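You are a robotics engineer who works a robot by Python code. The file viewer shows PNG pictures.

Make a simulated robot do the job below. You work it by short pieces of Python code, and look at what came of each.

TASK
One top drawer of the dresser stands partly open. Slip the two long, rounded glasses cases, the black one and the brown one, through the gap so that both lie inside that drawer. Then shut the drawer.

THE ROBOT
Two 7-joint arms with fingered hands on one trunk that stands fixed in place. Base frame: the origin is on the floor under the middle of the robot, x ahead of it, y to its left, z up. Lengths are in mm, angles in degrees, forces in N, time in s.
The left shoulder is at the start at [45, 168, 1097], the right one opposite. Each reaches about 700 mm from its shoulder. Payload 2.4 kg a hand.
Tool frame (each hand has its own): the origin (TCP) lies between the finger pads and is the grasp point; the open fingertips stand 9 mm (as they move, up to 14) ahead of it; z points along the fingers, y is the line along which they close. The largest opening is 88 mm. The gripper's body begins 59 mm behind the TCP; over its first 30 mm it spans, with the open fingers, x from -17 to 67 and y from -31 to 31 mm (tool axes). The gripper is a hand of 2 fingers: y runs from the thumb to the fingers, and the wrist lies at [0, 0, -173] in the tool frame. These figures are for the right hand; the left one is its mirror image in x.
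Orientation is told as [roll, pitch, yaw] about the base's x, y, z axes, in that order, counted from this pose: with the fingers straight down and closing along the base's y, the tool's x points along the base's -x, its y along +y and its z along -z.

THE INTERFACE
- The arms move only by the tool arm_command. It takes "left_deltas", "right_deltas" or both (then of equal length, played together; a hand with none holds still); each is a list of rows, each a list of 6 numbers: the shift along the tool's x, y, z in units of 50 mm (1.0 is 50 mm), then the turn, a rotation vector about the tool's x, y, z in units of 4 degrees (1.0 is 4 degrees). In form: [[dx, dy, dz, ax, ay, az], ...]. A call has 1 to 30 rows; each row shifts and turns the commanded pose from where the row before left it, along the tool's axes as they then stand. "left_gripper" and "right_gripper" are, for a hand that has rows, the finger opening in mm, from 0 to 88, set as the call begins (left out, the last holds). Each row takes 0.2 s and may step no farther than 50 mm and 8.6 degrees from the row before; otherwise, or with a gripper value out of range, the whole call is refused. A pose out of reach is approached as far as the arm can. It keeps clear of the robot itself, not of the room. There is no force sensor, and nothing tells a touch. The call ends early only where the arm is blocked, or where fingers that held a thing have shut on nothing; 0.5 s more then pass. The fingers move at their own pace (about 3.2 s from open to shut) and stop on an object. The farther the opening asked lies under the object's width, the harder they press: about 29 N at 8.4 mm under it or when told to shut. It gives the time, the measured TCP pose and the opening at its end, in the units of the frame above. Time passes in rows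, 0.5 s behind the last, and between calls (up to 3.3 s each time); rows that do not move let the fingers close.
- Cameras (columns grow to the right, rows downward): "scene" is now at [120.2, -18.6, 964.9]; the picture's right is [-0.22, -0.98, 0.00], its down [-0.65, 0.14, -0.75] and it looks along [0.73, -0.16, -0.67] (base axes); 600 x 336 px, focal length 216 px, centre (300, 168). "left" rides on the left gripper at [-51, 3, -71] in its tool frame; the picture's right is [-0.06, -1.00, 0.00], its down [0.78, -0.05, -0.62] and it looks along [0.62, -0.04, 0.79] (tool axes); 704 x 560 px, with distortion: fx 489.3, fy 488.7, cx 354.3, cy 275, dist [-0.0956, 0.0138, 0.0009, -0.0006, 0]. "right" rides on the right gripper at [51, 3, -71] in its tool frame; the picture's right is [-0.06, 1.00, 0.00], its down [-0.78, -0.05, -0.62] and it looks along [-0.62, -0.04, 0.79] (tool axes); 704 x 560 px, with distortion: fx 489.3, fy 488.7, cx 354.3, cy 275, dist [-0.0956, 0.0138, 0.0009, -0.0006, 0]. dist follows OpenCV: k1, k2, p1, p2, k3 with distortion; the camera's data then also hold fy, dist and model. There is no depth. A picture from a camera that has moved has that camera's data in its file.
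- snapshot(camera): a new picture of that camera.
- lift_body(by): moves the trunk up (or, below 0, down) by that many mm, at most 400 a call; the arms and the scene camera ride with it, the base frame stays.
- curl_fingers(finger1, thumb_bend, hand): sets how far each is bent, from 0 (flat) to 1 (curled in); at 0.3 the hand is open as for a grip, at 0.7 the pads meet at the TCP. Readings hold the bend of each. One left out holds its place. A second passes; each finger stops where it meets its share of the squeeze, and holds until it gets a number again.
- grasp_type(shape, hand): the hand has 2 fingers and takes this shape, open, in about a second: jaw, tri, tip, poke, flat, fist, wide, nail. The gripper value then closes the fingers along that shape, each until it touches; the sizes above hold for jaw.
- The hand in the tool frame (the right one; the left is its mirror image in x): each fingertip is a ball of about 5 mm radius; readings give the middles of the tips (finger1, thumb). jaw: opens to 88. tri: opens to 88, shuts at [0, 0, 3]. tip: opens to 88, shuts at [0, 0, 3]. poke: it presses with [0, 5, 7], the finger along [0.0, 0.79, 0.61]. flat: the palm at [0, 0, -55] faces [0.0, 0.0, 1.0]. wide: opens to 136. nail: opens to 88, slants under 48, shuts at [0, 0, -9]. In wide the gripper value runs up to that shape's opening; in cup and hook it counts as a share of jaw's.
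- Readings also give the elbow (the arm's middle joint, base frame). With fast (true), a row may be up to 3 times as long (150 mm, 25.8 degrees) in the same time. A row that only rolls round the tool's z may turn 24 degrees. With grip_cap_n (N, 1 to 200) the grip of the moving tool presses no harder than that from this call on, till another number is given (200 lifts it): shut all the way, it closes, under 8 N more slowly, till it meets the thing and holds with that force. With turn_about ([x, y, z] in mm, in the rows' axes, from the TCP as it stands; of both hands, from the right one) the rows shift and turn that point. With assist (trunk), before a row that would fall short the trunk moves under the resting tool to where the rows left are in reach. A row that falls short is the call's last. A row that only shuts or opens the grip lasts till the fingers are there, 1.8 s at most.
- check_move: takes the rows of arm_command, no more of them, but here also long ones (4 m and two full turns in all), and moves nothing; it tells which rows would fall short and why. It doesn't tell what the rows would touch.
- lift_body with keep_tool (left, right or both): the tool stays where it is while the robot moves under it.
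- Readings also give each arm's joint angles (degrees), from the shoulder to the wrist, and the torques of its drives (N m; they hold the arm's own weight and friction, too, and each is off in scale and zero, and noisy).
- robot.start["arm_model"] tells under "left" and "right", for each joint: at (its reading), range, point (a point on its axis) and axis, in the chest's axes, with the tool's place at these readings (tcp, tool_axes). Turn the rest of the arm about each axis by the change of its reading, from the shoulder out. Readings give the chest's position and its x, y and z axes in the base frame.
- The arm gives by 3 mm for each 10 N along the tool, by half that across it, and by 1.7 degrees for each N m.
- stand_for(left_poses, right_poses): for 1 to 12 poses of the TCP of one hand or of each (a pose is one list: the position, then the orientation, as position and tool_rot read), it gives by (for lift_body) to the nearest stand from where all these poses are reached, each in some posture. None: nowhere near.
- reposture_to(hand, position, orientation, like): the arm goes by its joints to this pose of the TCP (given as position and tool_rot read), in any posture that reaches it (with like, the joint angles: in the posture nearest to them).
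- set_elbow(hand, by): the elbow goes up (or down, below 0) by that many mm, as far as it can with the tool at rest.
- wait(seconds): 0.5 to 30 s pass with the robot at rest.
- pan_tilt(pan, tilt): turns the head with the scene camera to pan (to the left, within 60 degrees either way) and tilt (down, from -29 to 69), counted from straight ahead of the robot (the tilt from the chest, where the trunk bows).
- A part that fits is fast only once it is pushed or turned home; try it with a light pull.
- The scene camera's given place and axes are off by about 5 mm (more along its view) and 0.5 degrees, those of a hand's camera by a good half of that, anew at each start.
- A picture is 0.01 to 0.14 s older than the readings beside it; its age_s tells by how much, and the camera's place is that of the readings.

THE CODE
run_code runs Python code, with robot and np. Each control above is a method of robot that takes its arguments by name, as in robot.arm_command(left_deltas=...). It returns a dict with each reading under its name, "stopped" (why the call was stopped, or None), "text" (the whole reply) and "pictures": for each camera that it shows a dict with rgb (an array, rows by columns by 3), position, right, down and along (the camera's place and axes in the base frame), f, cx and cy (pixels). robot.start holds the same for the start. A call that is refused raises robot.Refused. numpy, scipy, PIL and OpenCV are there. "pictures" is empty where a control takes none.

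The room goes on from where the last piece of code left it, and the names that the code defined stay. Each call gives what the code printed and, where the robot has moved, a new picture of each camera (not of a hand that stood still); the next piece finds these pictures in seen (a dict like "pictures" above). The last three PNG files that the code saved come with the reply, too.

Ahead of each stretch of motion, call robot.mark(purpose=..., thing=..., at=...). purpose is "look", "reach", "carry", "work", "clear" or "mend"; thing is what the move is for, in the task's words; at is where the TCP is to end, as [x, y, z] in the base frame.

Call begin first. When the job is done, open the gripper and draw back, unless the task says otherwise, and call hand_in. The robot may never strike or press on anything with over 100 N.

Request:
begin()

```text
The code runs in /workdir/runs/start0.
clock: 0.0
left_position: [327.8, 145.3, 1075.3]
left_tool_rot: [0.0, 0.1, 0.0]
left_gripper_width: 88.0
left_shape: jaw
left_bend: [0.3, 0.3]
left_fingertips: [[-0.5, 49.5, 3.2], [-0.4, -49.7, 3.8]]
left_joint angles: [103.3, 47.8, -64.0, 117.0, -69.6, 115.1, -15.0]
left_joint torques: [6.68, -0.54, 2.97, 0.04, -0.08, -0.1, 0.11]
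left_elbow: [238.6, 352.5, 1137.9]
right_position: [336.6, -118.4, 1021.4]
right_tool_rot: [-0.1, 0.0, 0.1]
right_gripper_width: 87.9
right_shape: jaw
right_bend: [0.3, 0.3]
right_fingertips: [[-0.5, 49.3, 4.2], [0.2, -48.5, 2.7]]
right_joint angles: [88.8, 42.2, -59.2, 119.8, 98.8, -115.2, -11.9]
right_joint torques: [7.8, 0.46, 4.27, -0.43, 0.0, 0.04, -0.03]
right_elbow: [261.6, -331.9, 1083.8]
trunk travel left (down, up): [-327.0, 522.0]
chest position: [28.5, 1.0, 1099.0]
chest axes: [[0.9948, 0.0002, -0.1021], [-0.0002, 1.0, -0.0001], [0.1021, 0.0001, 0.9948]]
head pan, tilt: [-12.4, 41.5]
at 0 s; pictures: scene, right, left
```

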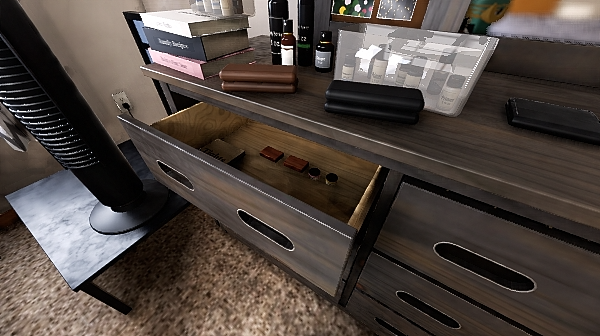

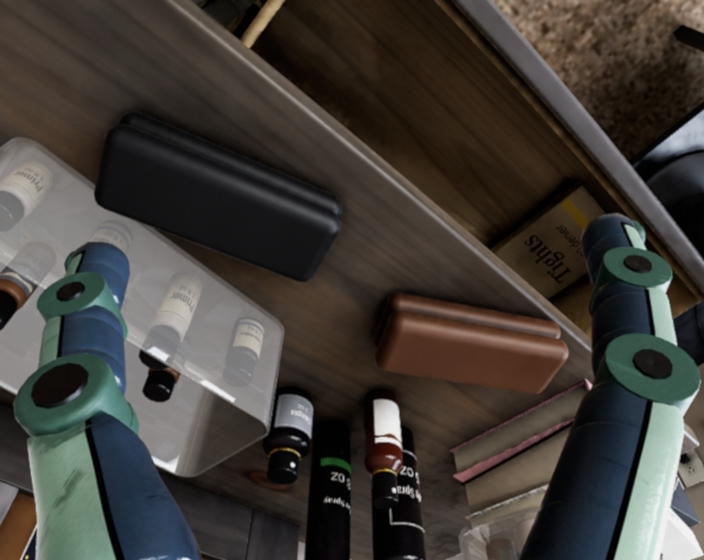

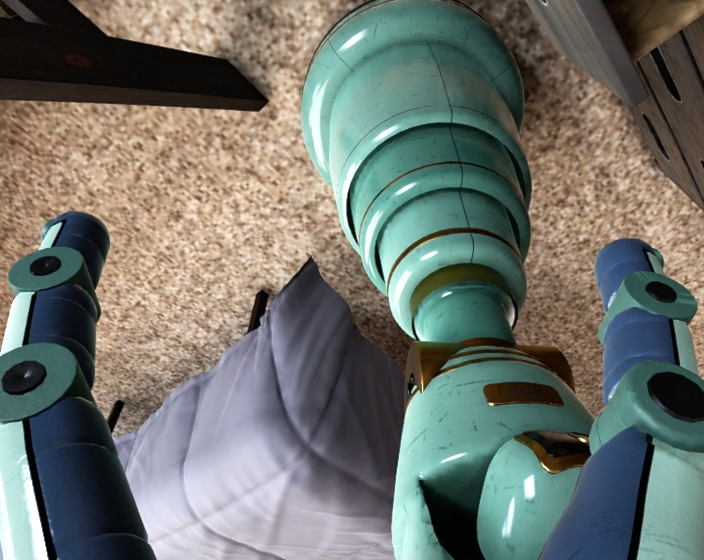

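```python
import cv2, json
from PIL import Image
S=robot.start
print(S.keys())
for k,p in S['pictures'].items():
    print(k,{a:(b if a!='rgb' else b.shape) for a,b in p.items()})
print(json.dumps(S['arm_model'],default=str)[:4000])
def save(p,name,scale=2,box=None):
    im=Image.fromarray(np.asarray(p['rgb']).astype(np.uint8))
    if box: im=im.crop(box)
    im=im.resize((int(im.width*scale),int(im.height*scale)),Image.LANCZOS)
    im.save(name)
save(S['pictures']['scene'],'s0.png',3)
save(S['pictures']['right'],'r0.png',2)
```

```text
dict_keys(['stopped', 'text', 'clock', 'left_position', 'left_tool_rot', 'left_gripper_width', 'left_shape', 'left_bend', 'left_fingertips', 'left_joint angles', 'left_joint torques', 'left_elbow', 'right_position', 'right_tool_rot', 'right_gripper_width', 'right_shape', 'right_bend', 'right_fingertips', 'right_joint angles', 'right_joint torques', 'right_elbow', 'trunk travel left (down, up)', 'chest position', 'chest axes', 'head pan, tilt', 'pictures', 'arm_model'])
scene {'position': array([120.2, -18.6, 964.9]), 'right': array([-2.154e-01, -9.765e-01,  9.000e-04]), 'down': array([-0.6499,  0.1427, -0.7465]), 'along': array([ 0.7288, -0.1613, -0.6654]), 'f': 215.7, 'cx': 300.0, 'cy': 168.0, 'age_s': 0.03, 'rgb': (336, 600, 3)}
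right {'position': array([ 287.2, -115.4, 1091.4]), 'right': array([ 0.0612,  0.9982, -0.0016]), 'down': array([ 0.7843, -0.0471,  0.6185]), 'along': array([ 0.6173, -0.0391, -0.7857]), 'f': 489.3, 'cx': 354.3, 'cy': 275.0, 'fy': 488.7, 'dist': array([-0.0956,  0.0138,  0.0009, -0.0006,  0.    ]), 'model': 'radial', 'age_s': 0.038, 'rgb': (560, 704, 3)}
left {'position': array([ 378.6,  148.2, 1148.1]), 'right': array([ 6.150e-02, -9.982e-01, -1.000e-04]), 'down': array([-0.7829, -0.0483,  0.6203]), 'along': array([-0.6191, -0.0381, -0.7844]), 'f': 489.3, 'cx': 354.3, 'cy': 275.0, 'fy': 488.7, 'dist': array([-0.0956,  0.0138,  0.0009, -0.0006,  0.    ]), 'model': 'radial', 'age_s': 0.046, 'rgb': (560, 704, 3)}
{"left": {"at": [103.29, 47.81, -64.01, 117.02, -69.64, 115.14, -15.02], "range": [[-66.0, 170.0], [-23.0, 147.0], [-147.0, 147.0], [2.0, 144.0], [-164.0, 164.0], [-115.0, 115.0], [-172.0, 172.0]], "point": [[16.0, 103.6, 0.1], [16.0, 167.7, 0.1], [68.9, 227.8, 12.8], [207.5, 351.5, 58.5], [245.4, 292.2, 105.3], [277.5, 143.8, 181.1], [283.3, 143.8, 126.4]], "axis": [[0.0, -1.0, -0.0001], [-0.2335, -0.0001, 0.9724], [-0.653, -0.7409, -0.1569], [0.5256, -0.2942, -0.7983], [-0.1892, 0.8744, -0.4468], [0.9605, 0.2594, 0.101], [-0.1045, -0.0002, 0.9945]], "slides": [false, false, false, false, false, false, false], "tcp": [295.6, 143.9, 9.0], "tool_axes": [[-0.9945, -0.0003, -0.1045], [-0.0003, 1.0, 0.0002], [0.1045, 0.0002, -0.9945]]}, "right": {"at": [88.77, 42.21, -59.2, 119.8, 98.78, -115.18, -11.93], "range": [[-66.0, 170.0], [-23.0, 147.0], [-147.0, 147.0], [2.0, 144.0], [-164.0, 164.0], [-115.0, 115.0], [-172.0, 172.0]], "point": [[16.0, -103.8, 0.1], [16.0, -167.9, 0.1], [76.0, -222.4, -1.0], [232.3, -332.1, 10.3], [269.2, -268.7, 52.1], [293.1, -118.3, 127.1],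 [298.8, -118.4, 72.4]], "axis": [[0.0, -1.0, -0.0001], [-0.0178, 0.0001, -0.9998], [0.7406, -0.6719, -0.0132], [-0.3286, -0.3793, 0.8649], [0.1406, 0.886, 0.4419], [0.9732, -0.2058, 0.103], [0.1051, -0.0009, -0.9945]], "slides": [false, false, false, false, false, false, false], "tcp": [311.3, -118.5, -45.0], "tool_axes": [[-0.9945, -0.001, -0.1051], [-0.0009, 1.0, -0.001], [0.1051, -0.0009, -0.9945]]}}
at 0 s; pictures: s0.png, r0.png
```

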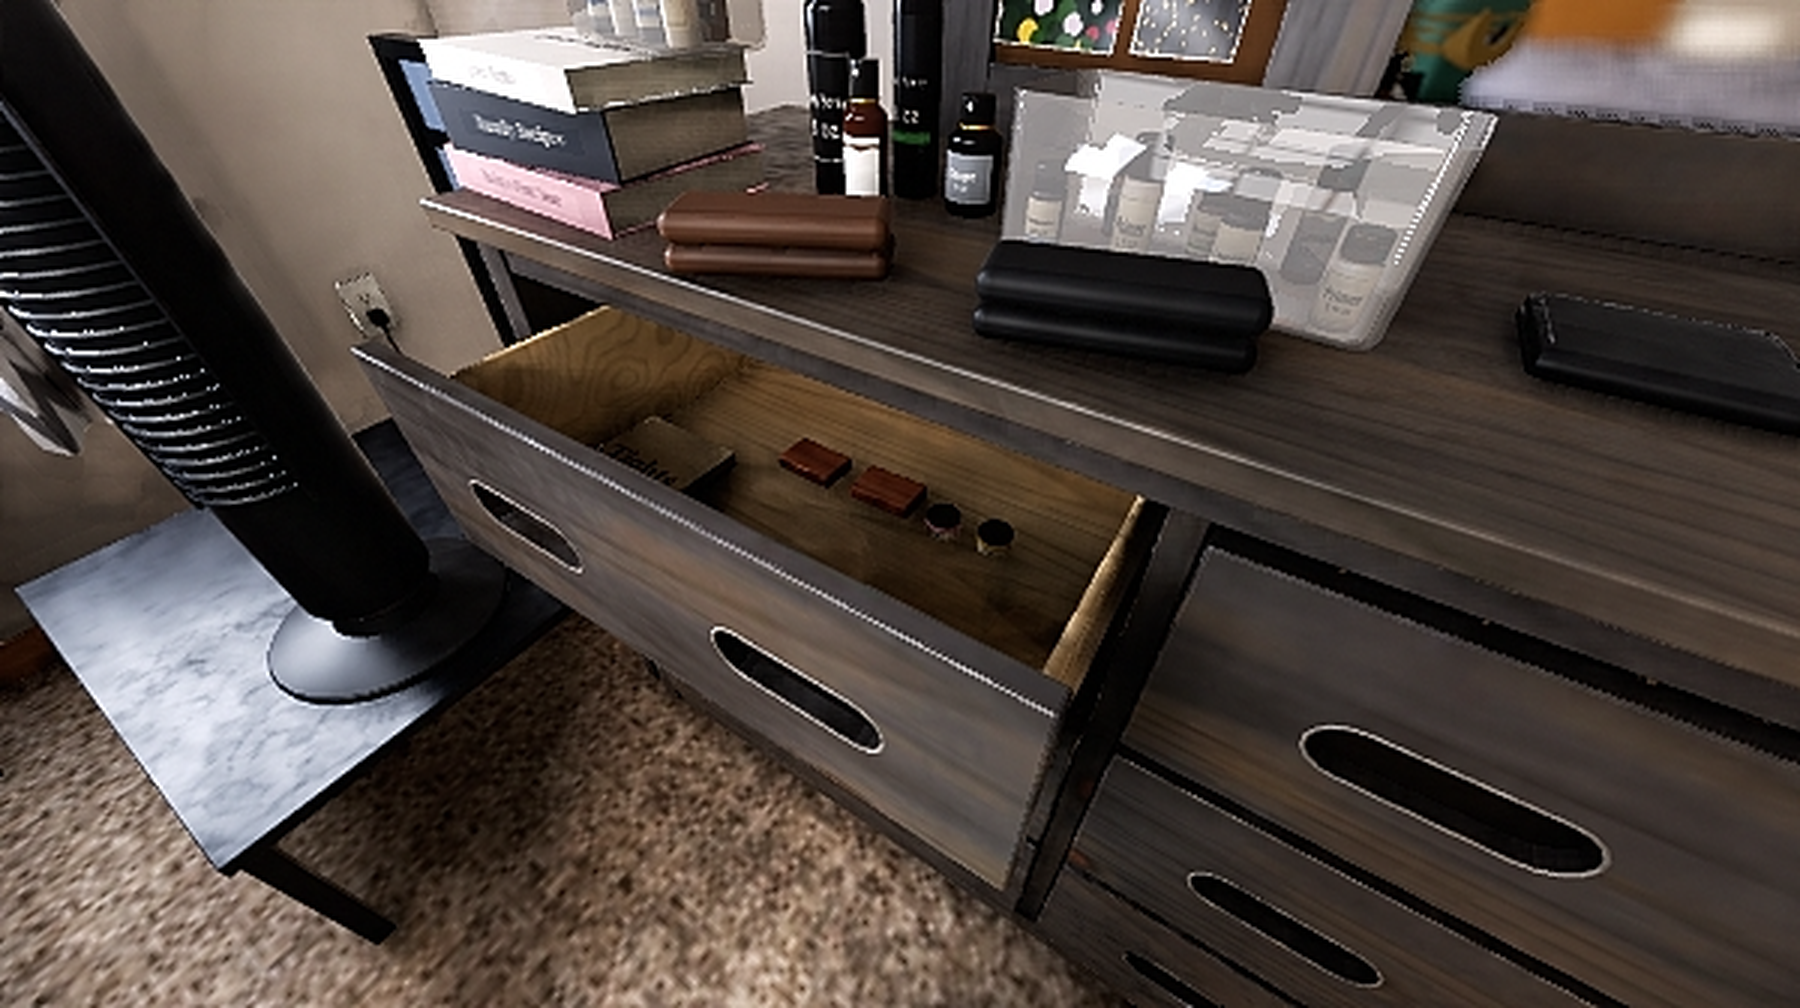

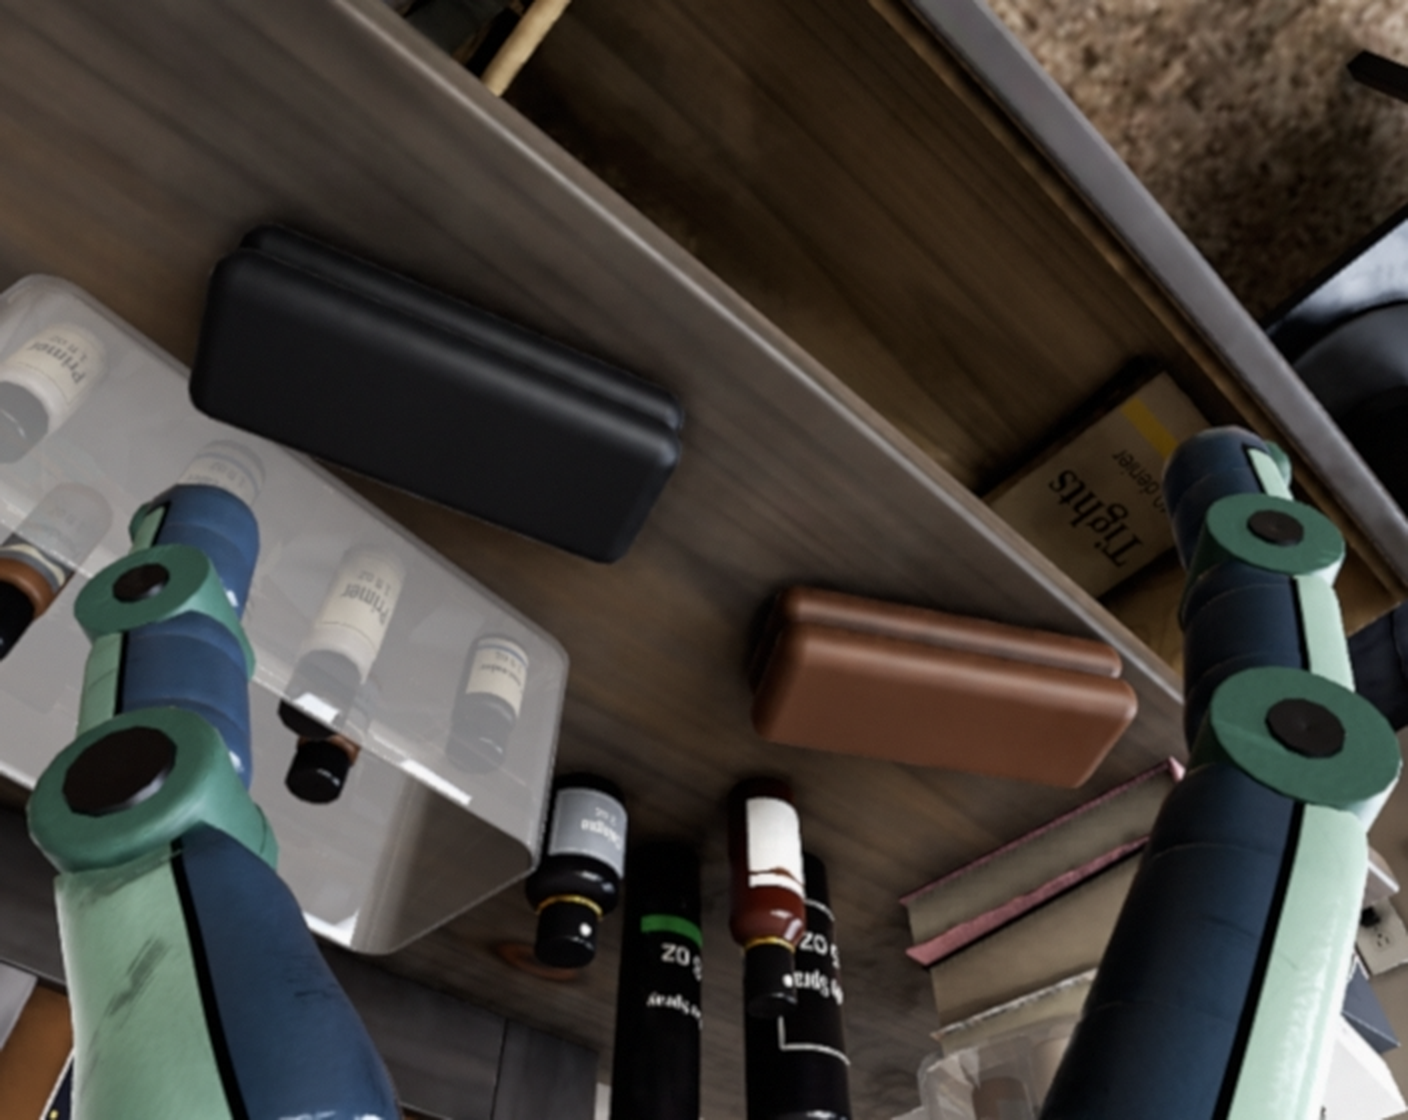

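```python
from scipy.spatial.transform import Rotation as Rot
from scipy.optimize import least_squares
np.set_printoptions(precision=1,suppress=True)
def Kd(p):
    K=np.array([[p['f'],0,p['cx']],[0,p.get('fy',p['f']),p['cy']],[0,0,1.]])
    return K,np.array(p.get('dist',np.zeros(5)),float)
def Rc(p): return np.array([p['right'],p['down'],p['along']],float).T
def ray(p,u,v):
    K,d=Kd(p)
    x=cv2.undistortPoints(np.array([[[u,v]]],float),K,d)[0,0]
    r=Rc(p)@np.array([x[0],x[1],1.]); return np.array(p['position'],float),r/np.linalg.norm(r)
def proj(p,P):
    K,d=Kd(p); P=np.atleast_2d(np.array(P,float))
    Q=(P-p['position'])@Rc(p)
    return cv2.projectPoints(Q,np.zeros(3),np.zeros(3),K,d)[0][:,0]
def onz(p,u,v,z):
    o,r=ray(p,u,v); return o+r*(z-o[2])/r[2]
def tri(*obs):
    A=np.zeros((3,3));b=np.zeros(3);rs=[]
    for p,u,v in obs:
        o,r=ray(p,u,v);M=np.eye(3)-np.outer(r,r);A+=M;b+=M@o;rs.append((o,M))
    X=np.linalg.solve(A,b); return X,[round(float(np.linalg.norm(M@(X-o))),1) for o,M in rs]
s0=S['pictures']['scene'];r0=S['pictures']['right'];l0=S['pictures']['left']
def T(a,b): return tri((s0,a[0]/3-.33,a[1]/3-.33),(r0,b[0]/2-.25,b[1]/2-.25))
print('cologne cap',T((978,97),(567,945)))
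print('red cap',T((864,62),(772,998)))
print('pink corner',T((612,237),(1175,757)))
print('pink corner rear',T((768,186),(903,900)))
print('drawer front left top',T((355,348),(1408,560)))
print('tights',T((735,455),(985,495)))
save(s0,'s0a.png',8,(200,40,440,140))
save(s0,'s0b.png',6,(100,80,420,260))
save(l0,'l0.png',4,(480,0,704,240))
```

```text
cologne cap (array([ 678.7, -202.5,  867.4]), [0.5, 0.5])
red cap (array([ 682.6, -114.3,  892. ]), [0.7, 0.7])
pink corner (array([669.7,  89.9, 785.9]), [0.2, 0.2])
pink corner rear (array([787.7, -36.8, 783.6]), [0.8, 0.8])
drawer front left top (array([596.5, 238.4, 738. ]), [24.4, 24.4])
tights (array([652.5,  34.7, 579.4]), [4.1, 4.1])
at 0 s; pictures: s0a.png, s0b.png, l0.png
```

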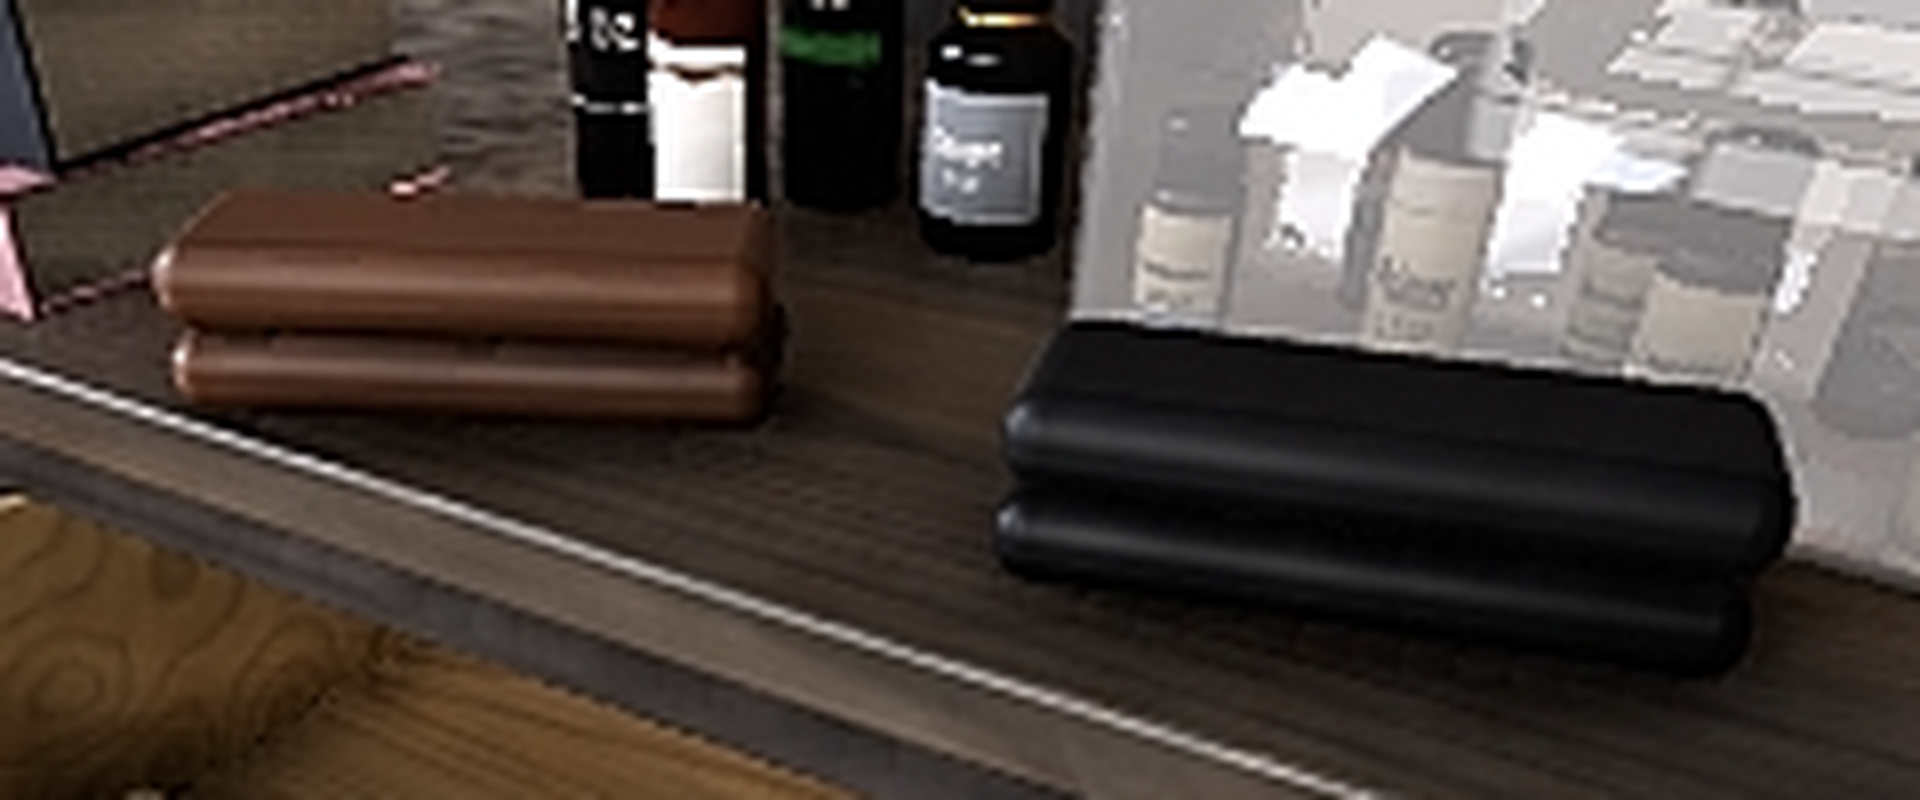

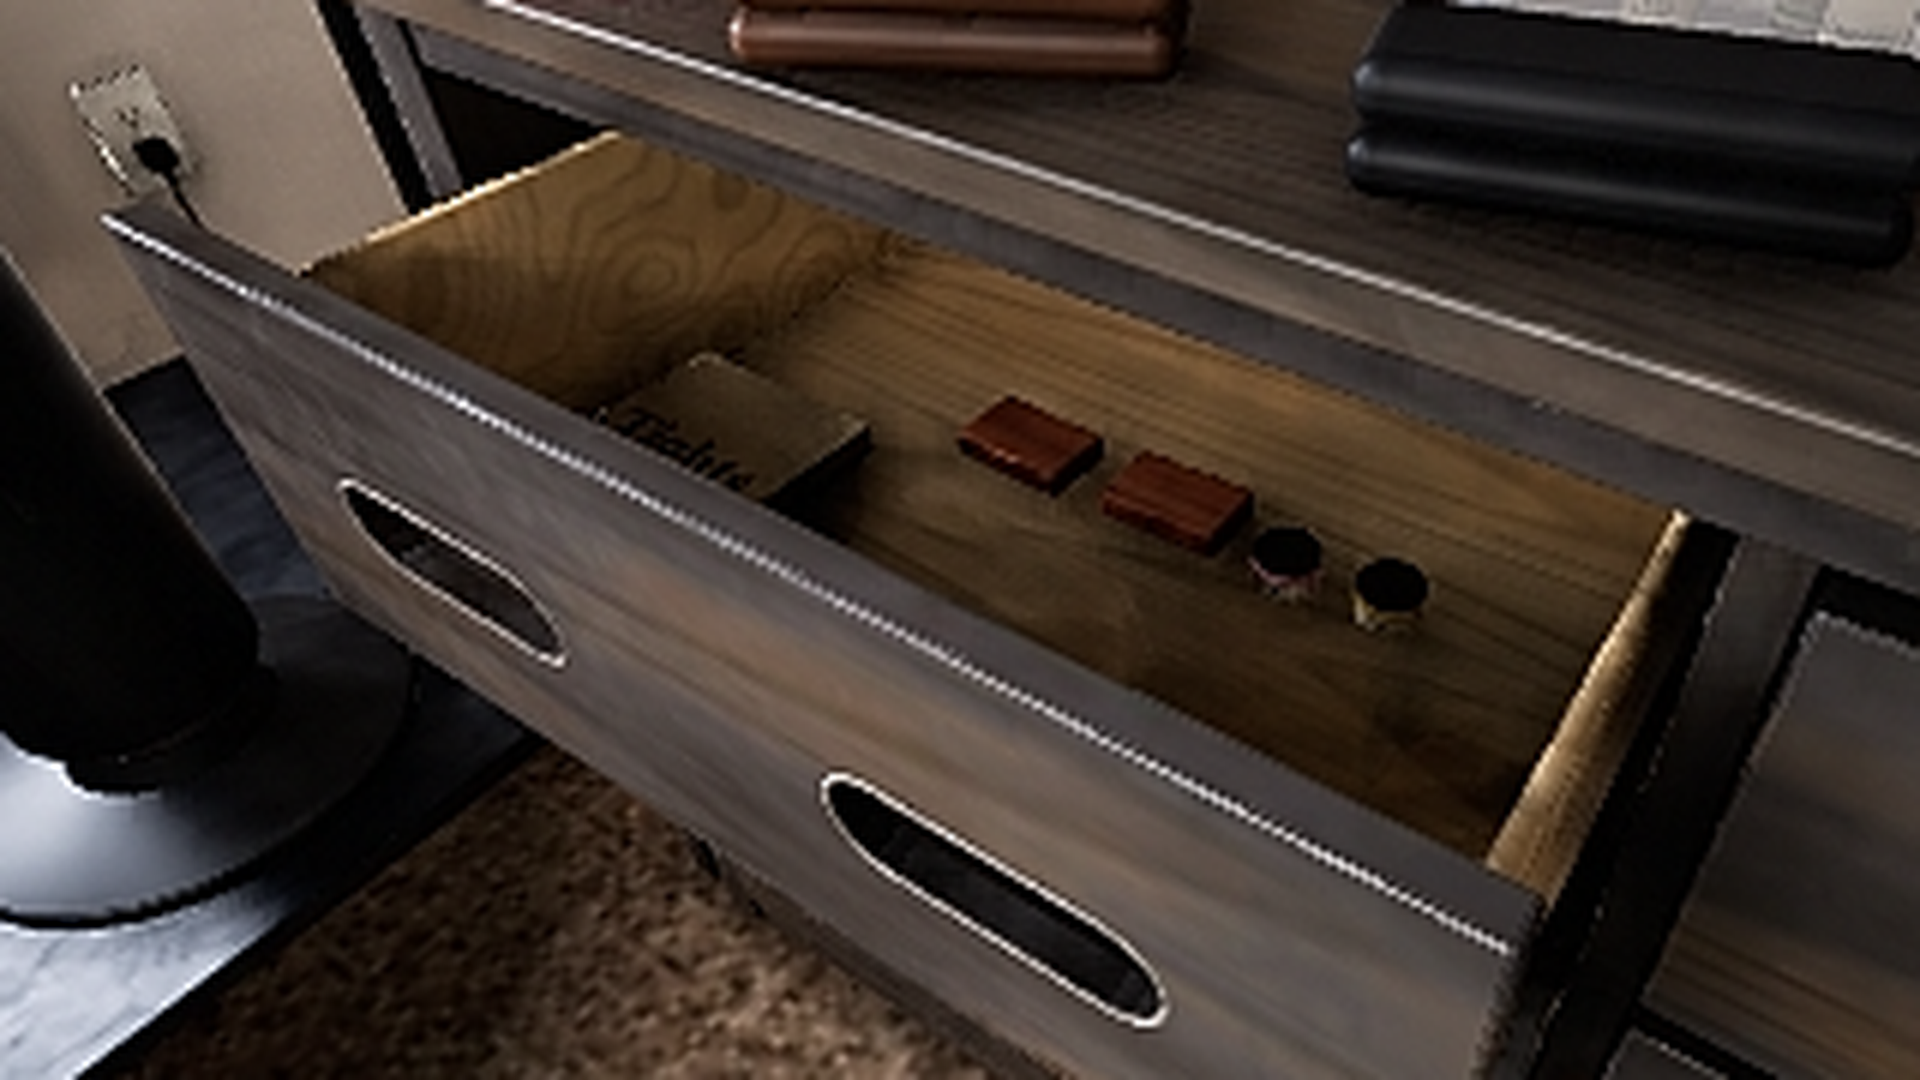

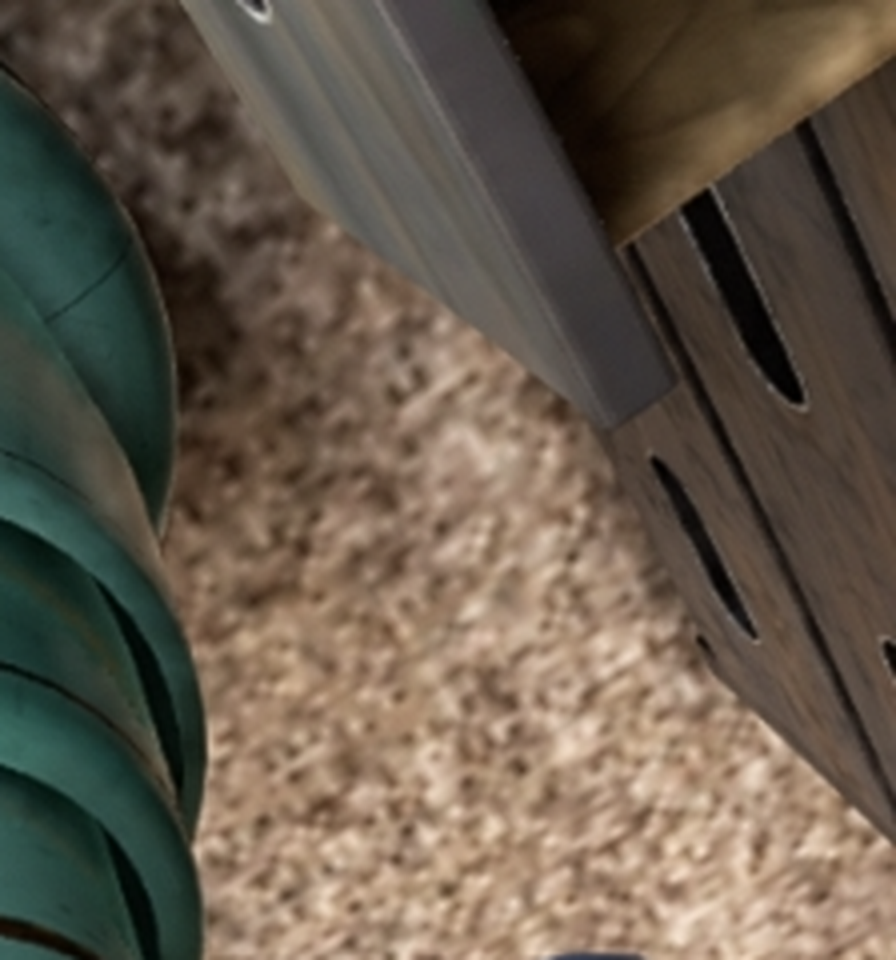

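```python
def s3(a): return (a[0]/3-.33,a[1]/3-.33)
def r2(b): return (b[0]/2-.25,b[1]/2-.25)
def plane(p,a,b):
    o,r1=ray(p,*a);_,r2_=ray(p,*b);n=np.cross(r1,r2_);n/=np.linalg.norm(n);return o,n
def line2(p,a,b,q,c,d):
    o,n=plane(q,c,d);out=[]
    for x in (a,b):
        o1,r=ray(p,*x);out.append(o1+r*((o-o1)@n)/(r@n))
    return np.array(out)
print('corner outer',tri((s0,*s3((1057,715))),(l0,480+610/4-.4,428/4-.4)))
print('corner inner',tri((s0,*s3((1070,688))),(l0,480+677/4-.4,382/4-.4)))
print('side top',tri((s0,*s3((1068,684))),(l0,480+620/4-.4,247/4-.4)))
print('bottom corner',tri((s0,*s3((1005,890))),(l0,480+305/4-.4,198/4-.4)))
L=line2(s0,s3((355,348)),s3((1057,715)),r0,r2((975,0)),r2((1408,535)));print('front outer',L,np.degrees(np.arctan2(*(L[0]-L[1])[[1,0]])))
L=line2(s0,s3((385,340)),s3((1070,688)),r0,r2((905,0)),r2((1408,590)));print('front inner',L,np.degrees(np.arctan2(*(L[0]-L[1])[[1,0]])))
L=line2(s0,s3((425,200)),s3((1260,465)),r0,r2((335,0)),r2((1185,715)));print('top edge',L,np.degrees(np.arctan2(*(L[0]-L[1])[[1,0]])))
def gam(p,g=0.55):
    q=dict(p);q['rgb']=(255*(np.asarray(p['rgb'])/255.)**g).astype(np.uint8);return q
save(gam(r0),'r0a.png',4,(60,0,420,300))
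save(gam(r0),'r0b.png',4,(350,130,704,430))
save(gam(s0),'s0c.png',3)
```

```text
corner outer (array([ 249.4, -116. ,  713.6]), [0.3, 0.3])
corner inner (array([ 261.2, -127.7,  712.8]), [0.9, 0.9])
side top (array([ 281.6, -135.1,  673.8]), [7.8, 7.8])
bottom corner (array([ 249.2, -116.7,  499.8]), [0.2, 0.2])
front outer [[ 688.   315.2  707.1]
 [ 252.  -117.7  708.3]] 44.79108192817039
front inner [[ 685.   289.2  712.9]
 [ 264.5 -129.6  706.2]] 44.8754446872036
top edge [[ 833.3  274.   777.2]
 [ 316.2 -233.4  778.2]] 44.45939710203901
at 0 s; pictures: r0a.png, r0b.png, s0c.png
```

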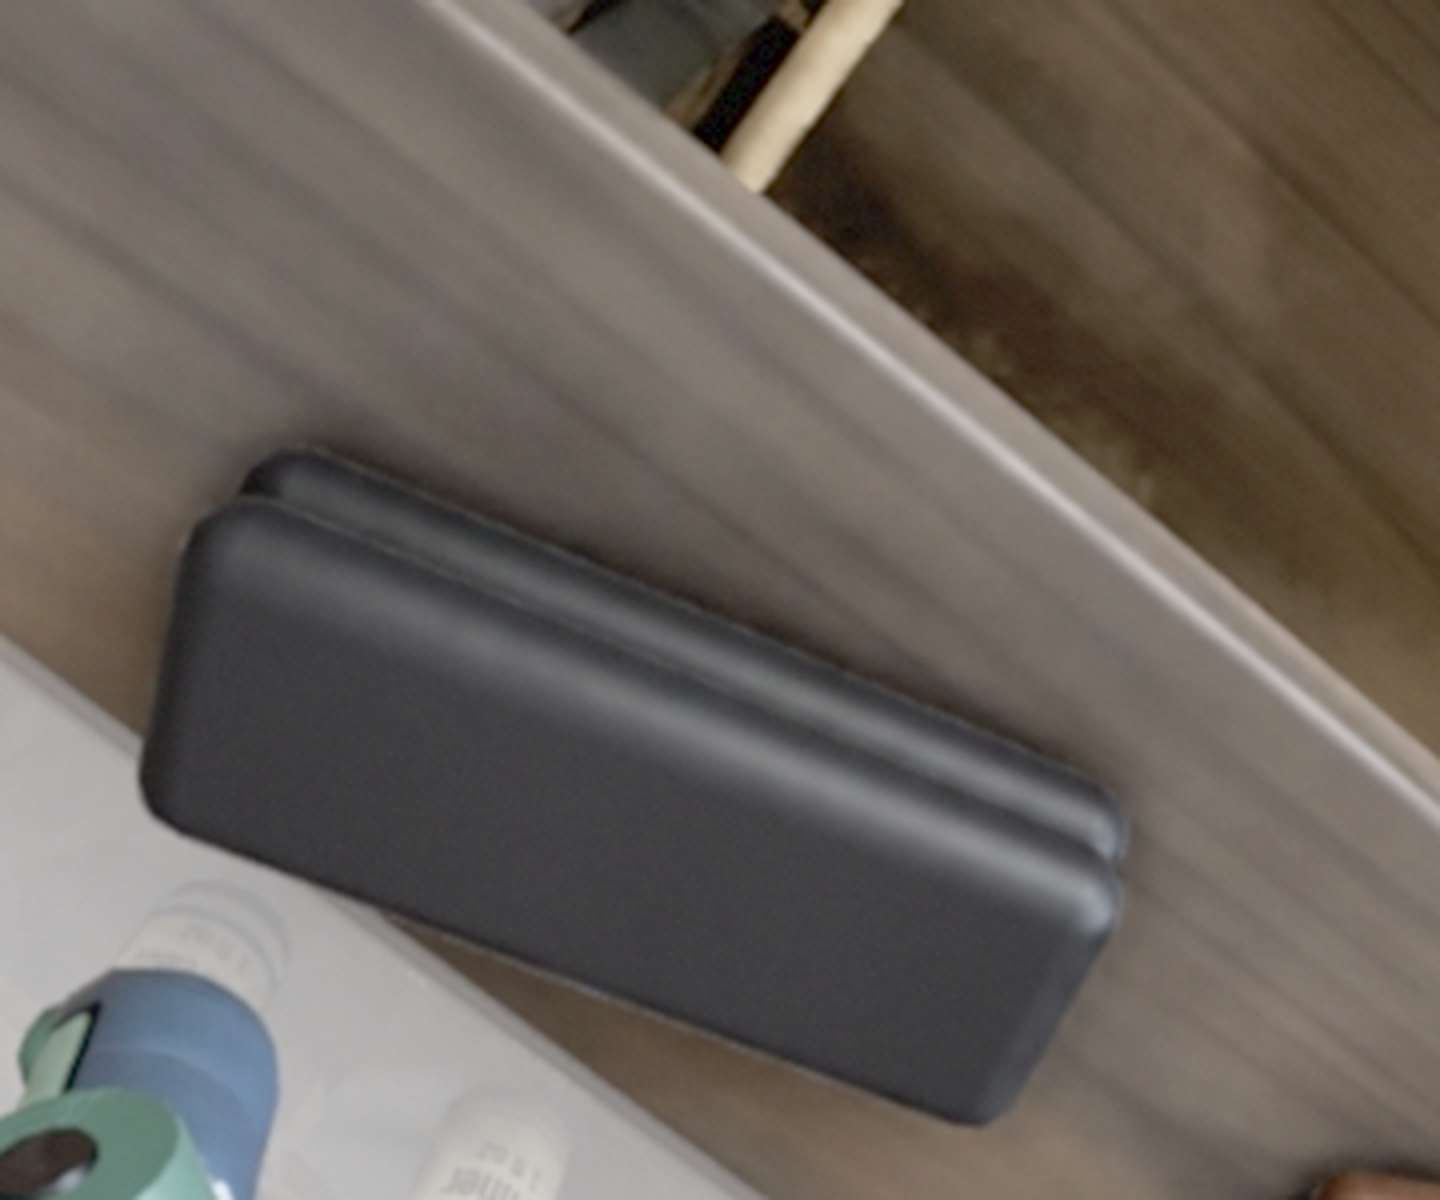

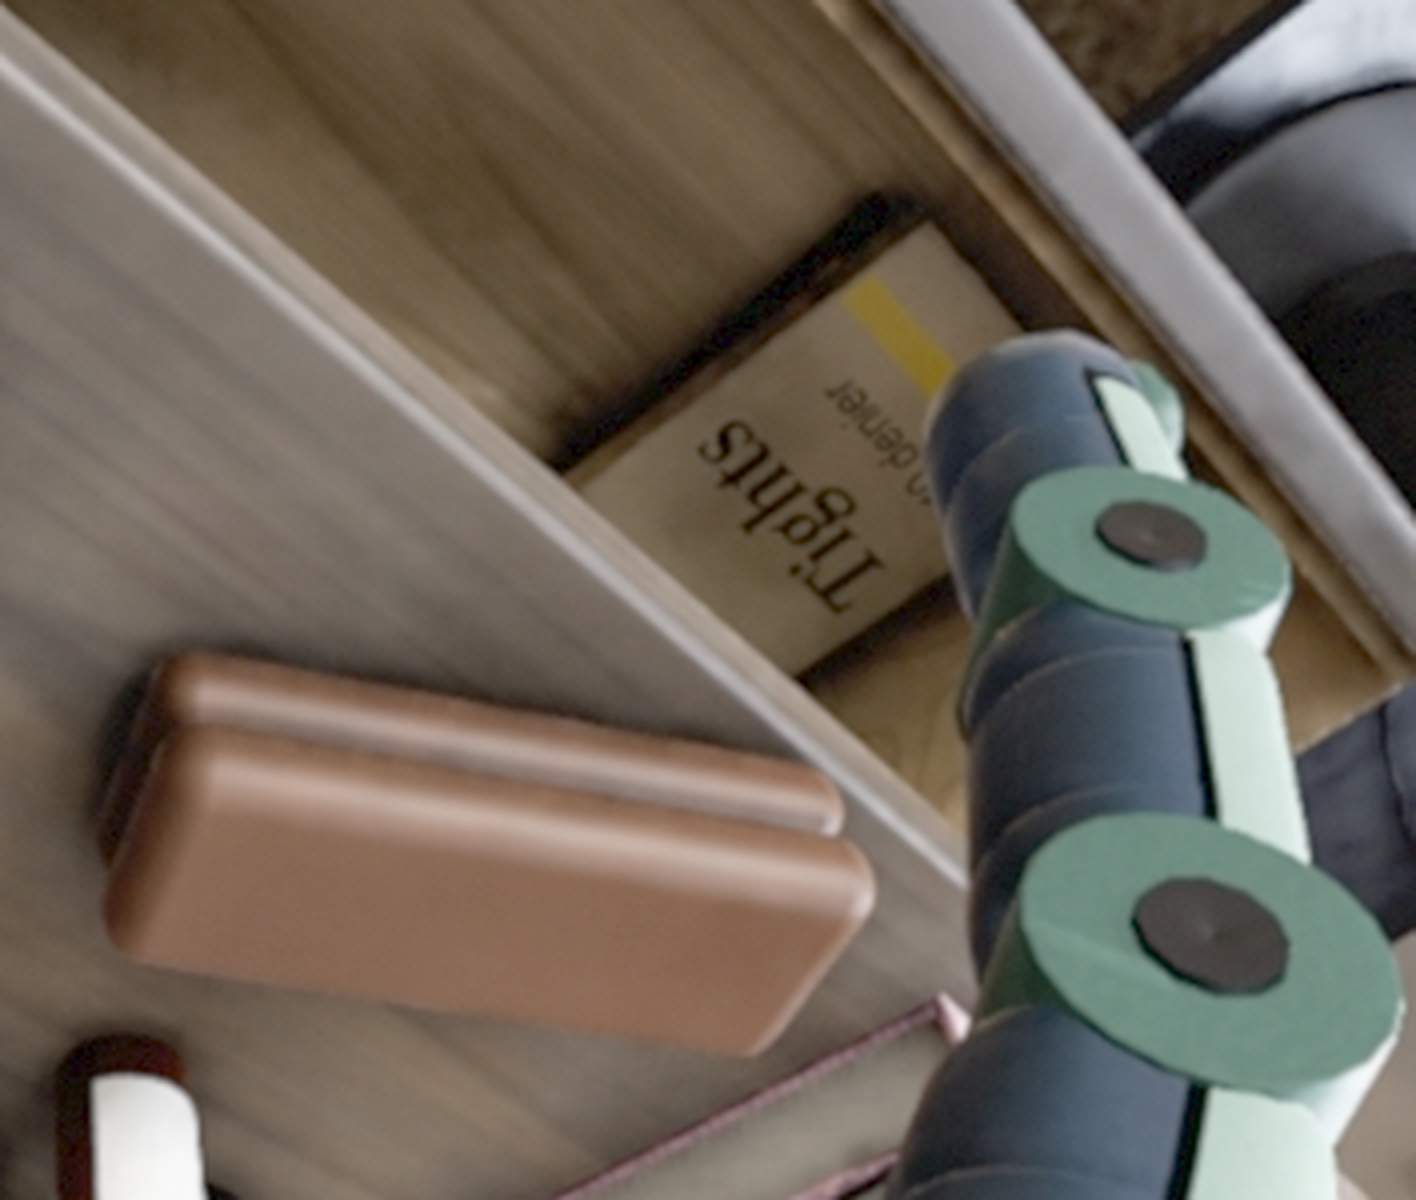

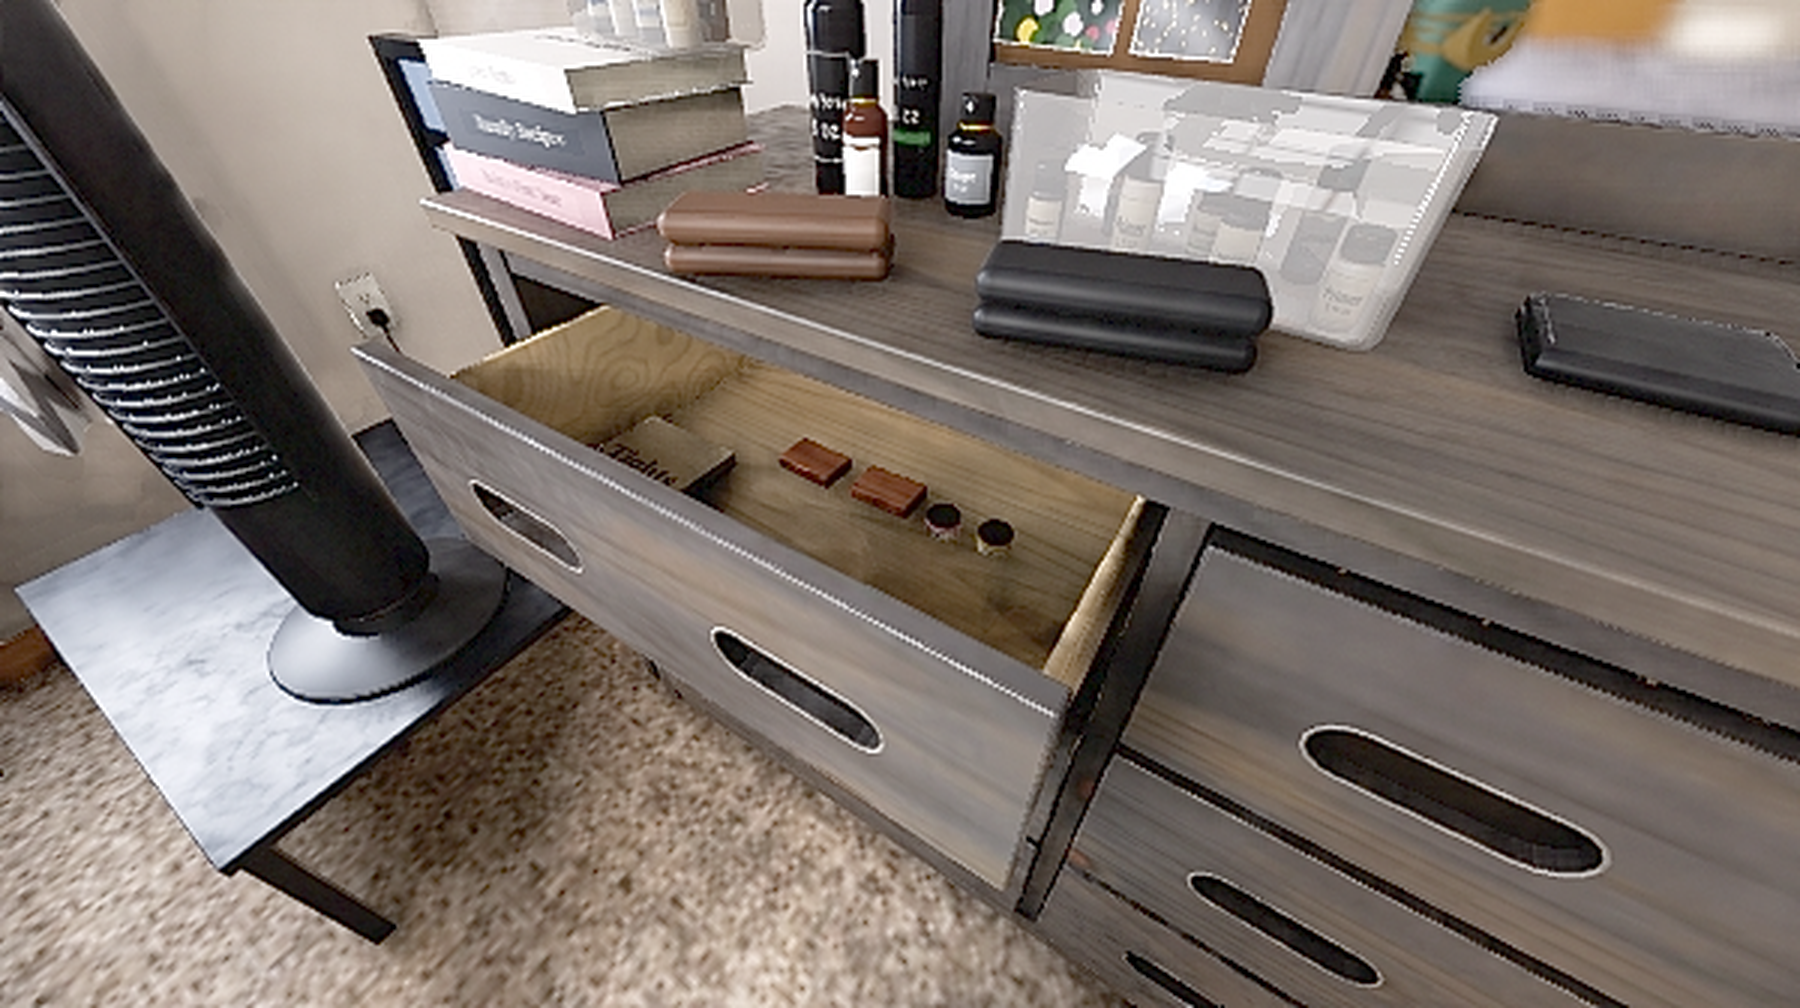

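```python
TH=np.radians(44.7);U=np.array([np.cos(TH),np.sin(TH),0]);W=np.array([np.sin(TH),-np.cos(TH),0]);Z=np.array([0,0,1.])
def uw(P): P=np.array(P,float);return np.stack([P@U,P@W,P@Z],-1)
def xyz(u,w,z): return u*U+w*W+z*Z
def crop(pts,off,s): return [((x+.5)/s-.5+off[0],(y+.5)/s-.5+off[1]) for x,y in pts]
def boxres(par,obs):
    cx,cy,z0,a,Lh,Wh,H,r=par
    Rm=Rot.from_euler('z',a,degrees=True).as_matrix();c=np.array([cx,cy,z0+H/2]);h=np.array([Lh/2-r,Wh/2-r,H/2-r]);out=[]
    for o,d in obs:
        t0=(c-o)@d;t=t0+np.linspace(-110,110,881)
        Q=np.abs((o+t[:,None]*d-c)@Rm)-h
        sd=np.linalg.norm(np.maximum(Q,0),axis=1)+np.minimum(Q.max(1),0)
        out.append(sd.min()-r)
    return np.array(out)
bk=[ray(r0,*q) for q in crop([(300,447),(500,527),(800,655),(1080,775),(1128,830),(1122,905),(1060,1030),(1010,1112),(970,1126),(700,1025),(400,912),(180,832),(140,780),(160,650),(185,545),(245,478)],(60,0),4)]
bk+=[ray(s0,*q) for q in crop([(1075,322),(1400,352),(1750,392),(1785,450),(1795,530),(1752,630),(1715,678),(1400,632),(1030,578),(995,530),(1002,425),(1040,360)],(200,40),8)]
br=[ray(r0,*q) for q in crop([(200,652),(500,708),(810,767),(843,805),(875,885),(820,975),(755,1053),(450,1010),(140,962),(103,915),(100,840),(130,750),(165,675)],(350,130),4)]
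br+=[ray(s0,*q) for q in crop([(230,193),(500,198),(755,207),(775,240),(785,330),(770,405),(740,424),(450,414),(200,405),(173,370),(153,270),(190,225)],(200,40),8)]
for n,ob,x0 in (('black',bk,[430,-230,780,65,160,60,40,8]),('brown',br,[600,-20,780,70,160,60,40,8])):
    f=least_squares(boxres,x0,args=(ob,),diff_step=1e-3);print(n,f.x,np.round(f.fun,1))
    globals()['fit_'+n]=f.x
    print(uw([f.x[0],f.x[1],f.x[2]]))
# tights lettering and drawer
a=crop([(640,415),(745,482)],(100,80),6);b=crop([(865,590),(725,440)],(350,130),4)
for i in range(2):
    X,e=tri((s0,*a[i]),(r0,*b[i]));print('letter',uw(X),e)
print('right side wall top',uw(line2(s0,s3((1052,672)),s3((1143,498)),r0,r2((492,88)),r2((552,0)))))
a=crop([(305,270),(615,133)],(100,80),6);b=crop([(1300,750),(1410,685)],(350,130),4)
print('left side wall top',uw(line2(s0,a[0],a[1],r0,b[0],b[1])))
a=crop([(765,497),(868,423)],(100,80),6);b=crop([(565,470),(925,222)],(350,130),4)
print('tights right edge',uw(line2(s0,a[0],a[1],r0,b[0],b[1])))
```

```text
black [ 443.3 -215.1  783.9   60.6  152.5   52.5   38.6 -945.8] [ 0.2  0.4 -0.1 -0.4  0.5  0.2  0.9  0.3  0.4  0.2 -0.1  0.1 -1.1 -0.7
 -1.4 -1.1 -0.1  0.6  0.2  0.6  1.9  1.6  0.2 -0.  -0.4 -0.3 -0.1 -1.8]
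[163.8 464.7 783.9]
brown [  594.6   -37.2   786.1    72.6   150.7    56.5    35.7 -7029.6] [-0.3 -0.1  0.  -0.1 -0.6  0.1 -0.6 -0.4 -0.1 -0.3 -0.4 -0.  -0.9 -0.
  0.5  0.1 -0.9  1.4  1.4  0.   0.1  0.1  0.8  0.1  0.3]
[396.5 444.6 786.1]
letter [632.4 403.3 549.6] [3.0, 3.0]
letter [548.  400.2 542. ] [1.2, 1.2]
right side wall top [[114.1 318.8 653.9]
 [120.5 524.7 629.5]]
left side wall top [[686.7 308.4 665.9]
 [675.  469.  671.6]]
tights right edge [[508.5 384.2 560.9]
 [494.7 443.4 573.8]]
at 0 s; pictures: none, as the robot has not moved
```

```python
for n,ob,x0 in (('black',bk,[443,-215,782,61,160,60,40,8]),('brown',br,[595,-37,782,72,160,60,40,8])):
    f=least_squares(boxres,x0,args=(ob,),bounds=([0,-999,700,0,100,30,20,3],[999,999,900,180,200,90,60,14]));print(n,f.x,np.round(f.fun,1))
    globals()['fit_'+n]=f.x
    print(uw([f.x[0],f.x[1],f.x[2]]))
def ortho(p,z,ur=(-50,800),wr=(200,750),s=2,g=0.6):
    us=np.arange(ur[1],ur[0],-1/s);ws=np.arange(wr[1],wr[0],-1/s)
    uu,ww=np.meshgrid(us,ws);P=uu[...,None]*U+ww[...,None]*W+z*Z
    Q=(P.reshape(-1,3)-p['position'])@Rc(p);K,d=Kd(p)
    x=Q[:,0]/Q[:,2];y=Q[:,1]/Q[:,2];r=x*x+y*y;k=1+d[0]*r+d[1]*r*r
    xd=x*k+2*d[2]*x*y+d[3]*(r+2*x*x);yd=y*k+d[2]*(r+2*y*y)+2*d[3]*x*y
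    m=np.stack([K[0,0]*xd+K[0,2],K[1,1]*yd+K[1,2]],-1);m[Q[:,2]<1]=-10
    m=m.reshape(*uu.shape,2).astype(np.float32)
    im=cv2.remap(gam(p,g)['rgb'],m[...,0],m[...,1],cv2.INTER_CUBIC)
    for u in range(int(np.ceil(ur[0]/50))*50,ur[1],50):
        for w in range(int(np.ceil(wr[0]/50))*50,wr[1],50):
            c=(int((ur[1]-u)*s),int((wr[1]-w)*s));cv2.drawMarker(im,c,(0,255,0),cv2.MARKER_CROSS,6,1)
            if u%100==0 and w%100==0: cv2.putText(im,f'{u},{w}',(c[0]+3,c[1]-3),0,0.4,(255,255,0),1)
    return im
Image.fromarray(ortho(r0,781)).save('o1.png');Image.fromarray(ortho(s0,781)).save('o2.png');Image.fromarray(ortho(s0,530)).save('o3.png')
```

```text
black [ 443.6 -215.3  783.4   60.4  153.8   55.7   39.4    3.6] [-0.2  0.2 -0.2 -0.5  0.8  0.4  1.2  0.6  0.1 -0.1 -0.3 -0.  -1.4 -0.9
 -1.6 -1.6 -0.2  0.8  0.4  1.4  2.   1.7  0.7  0.  -0.3 -0.7 -0.4 -1.9]
[163.8 465.1 783.4]
brown [595.3 -36.2 782.6  72.9 155.8  61.   41.5  10. ] [ 0.4  0.3  0.1 -0.3 -0.2 -0.1  0.5 -0.   0.1 -0.1 -0.1  0.1 -0.8 -0.
 -0.  -0.2 -1.6  0.9  1.6 -0.2 -0.7  0.   0.1  0.   0.2]
[397.7 444.4 782.6]
at 0 s; pictures: o1.png, o2.png, o3.png
```

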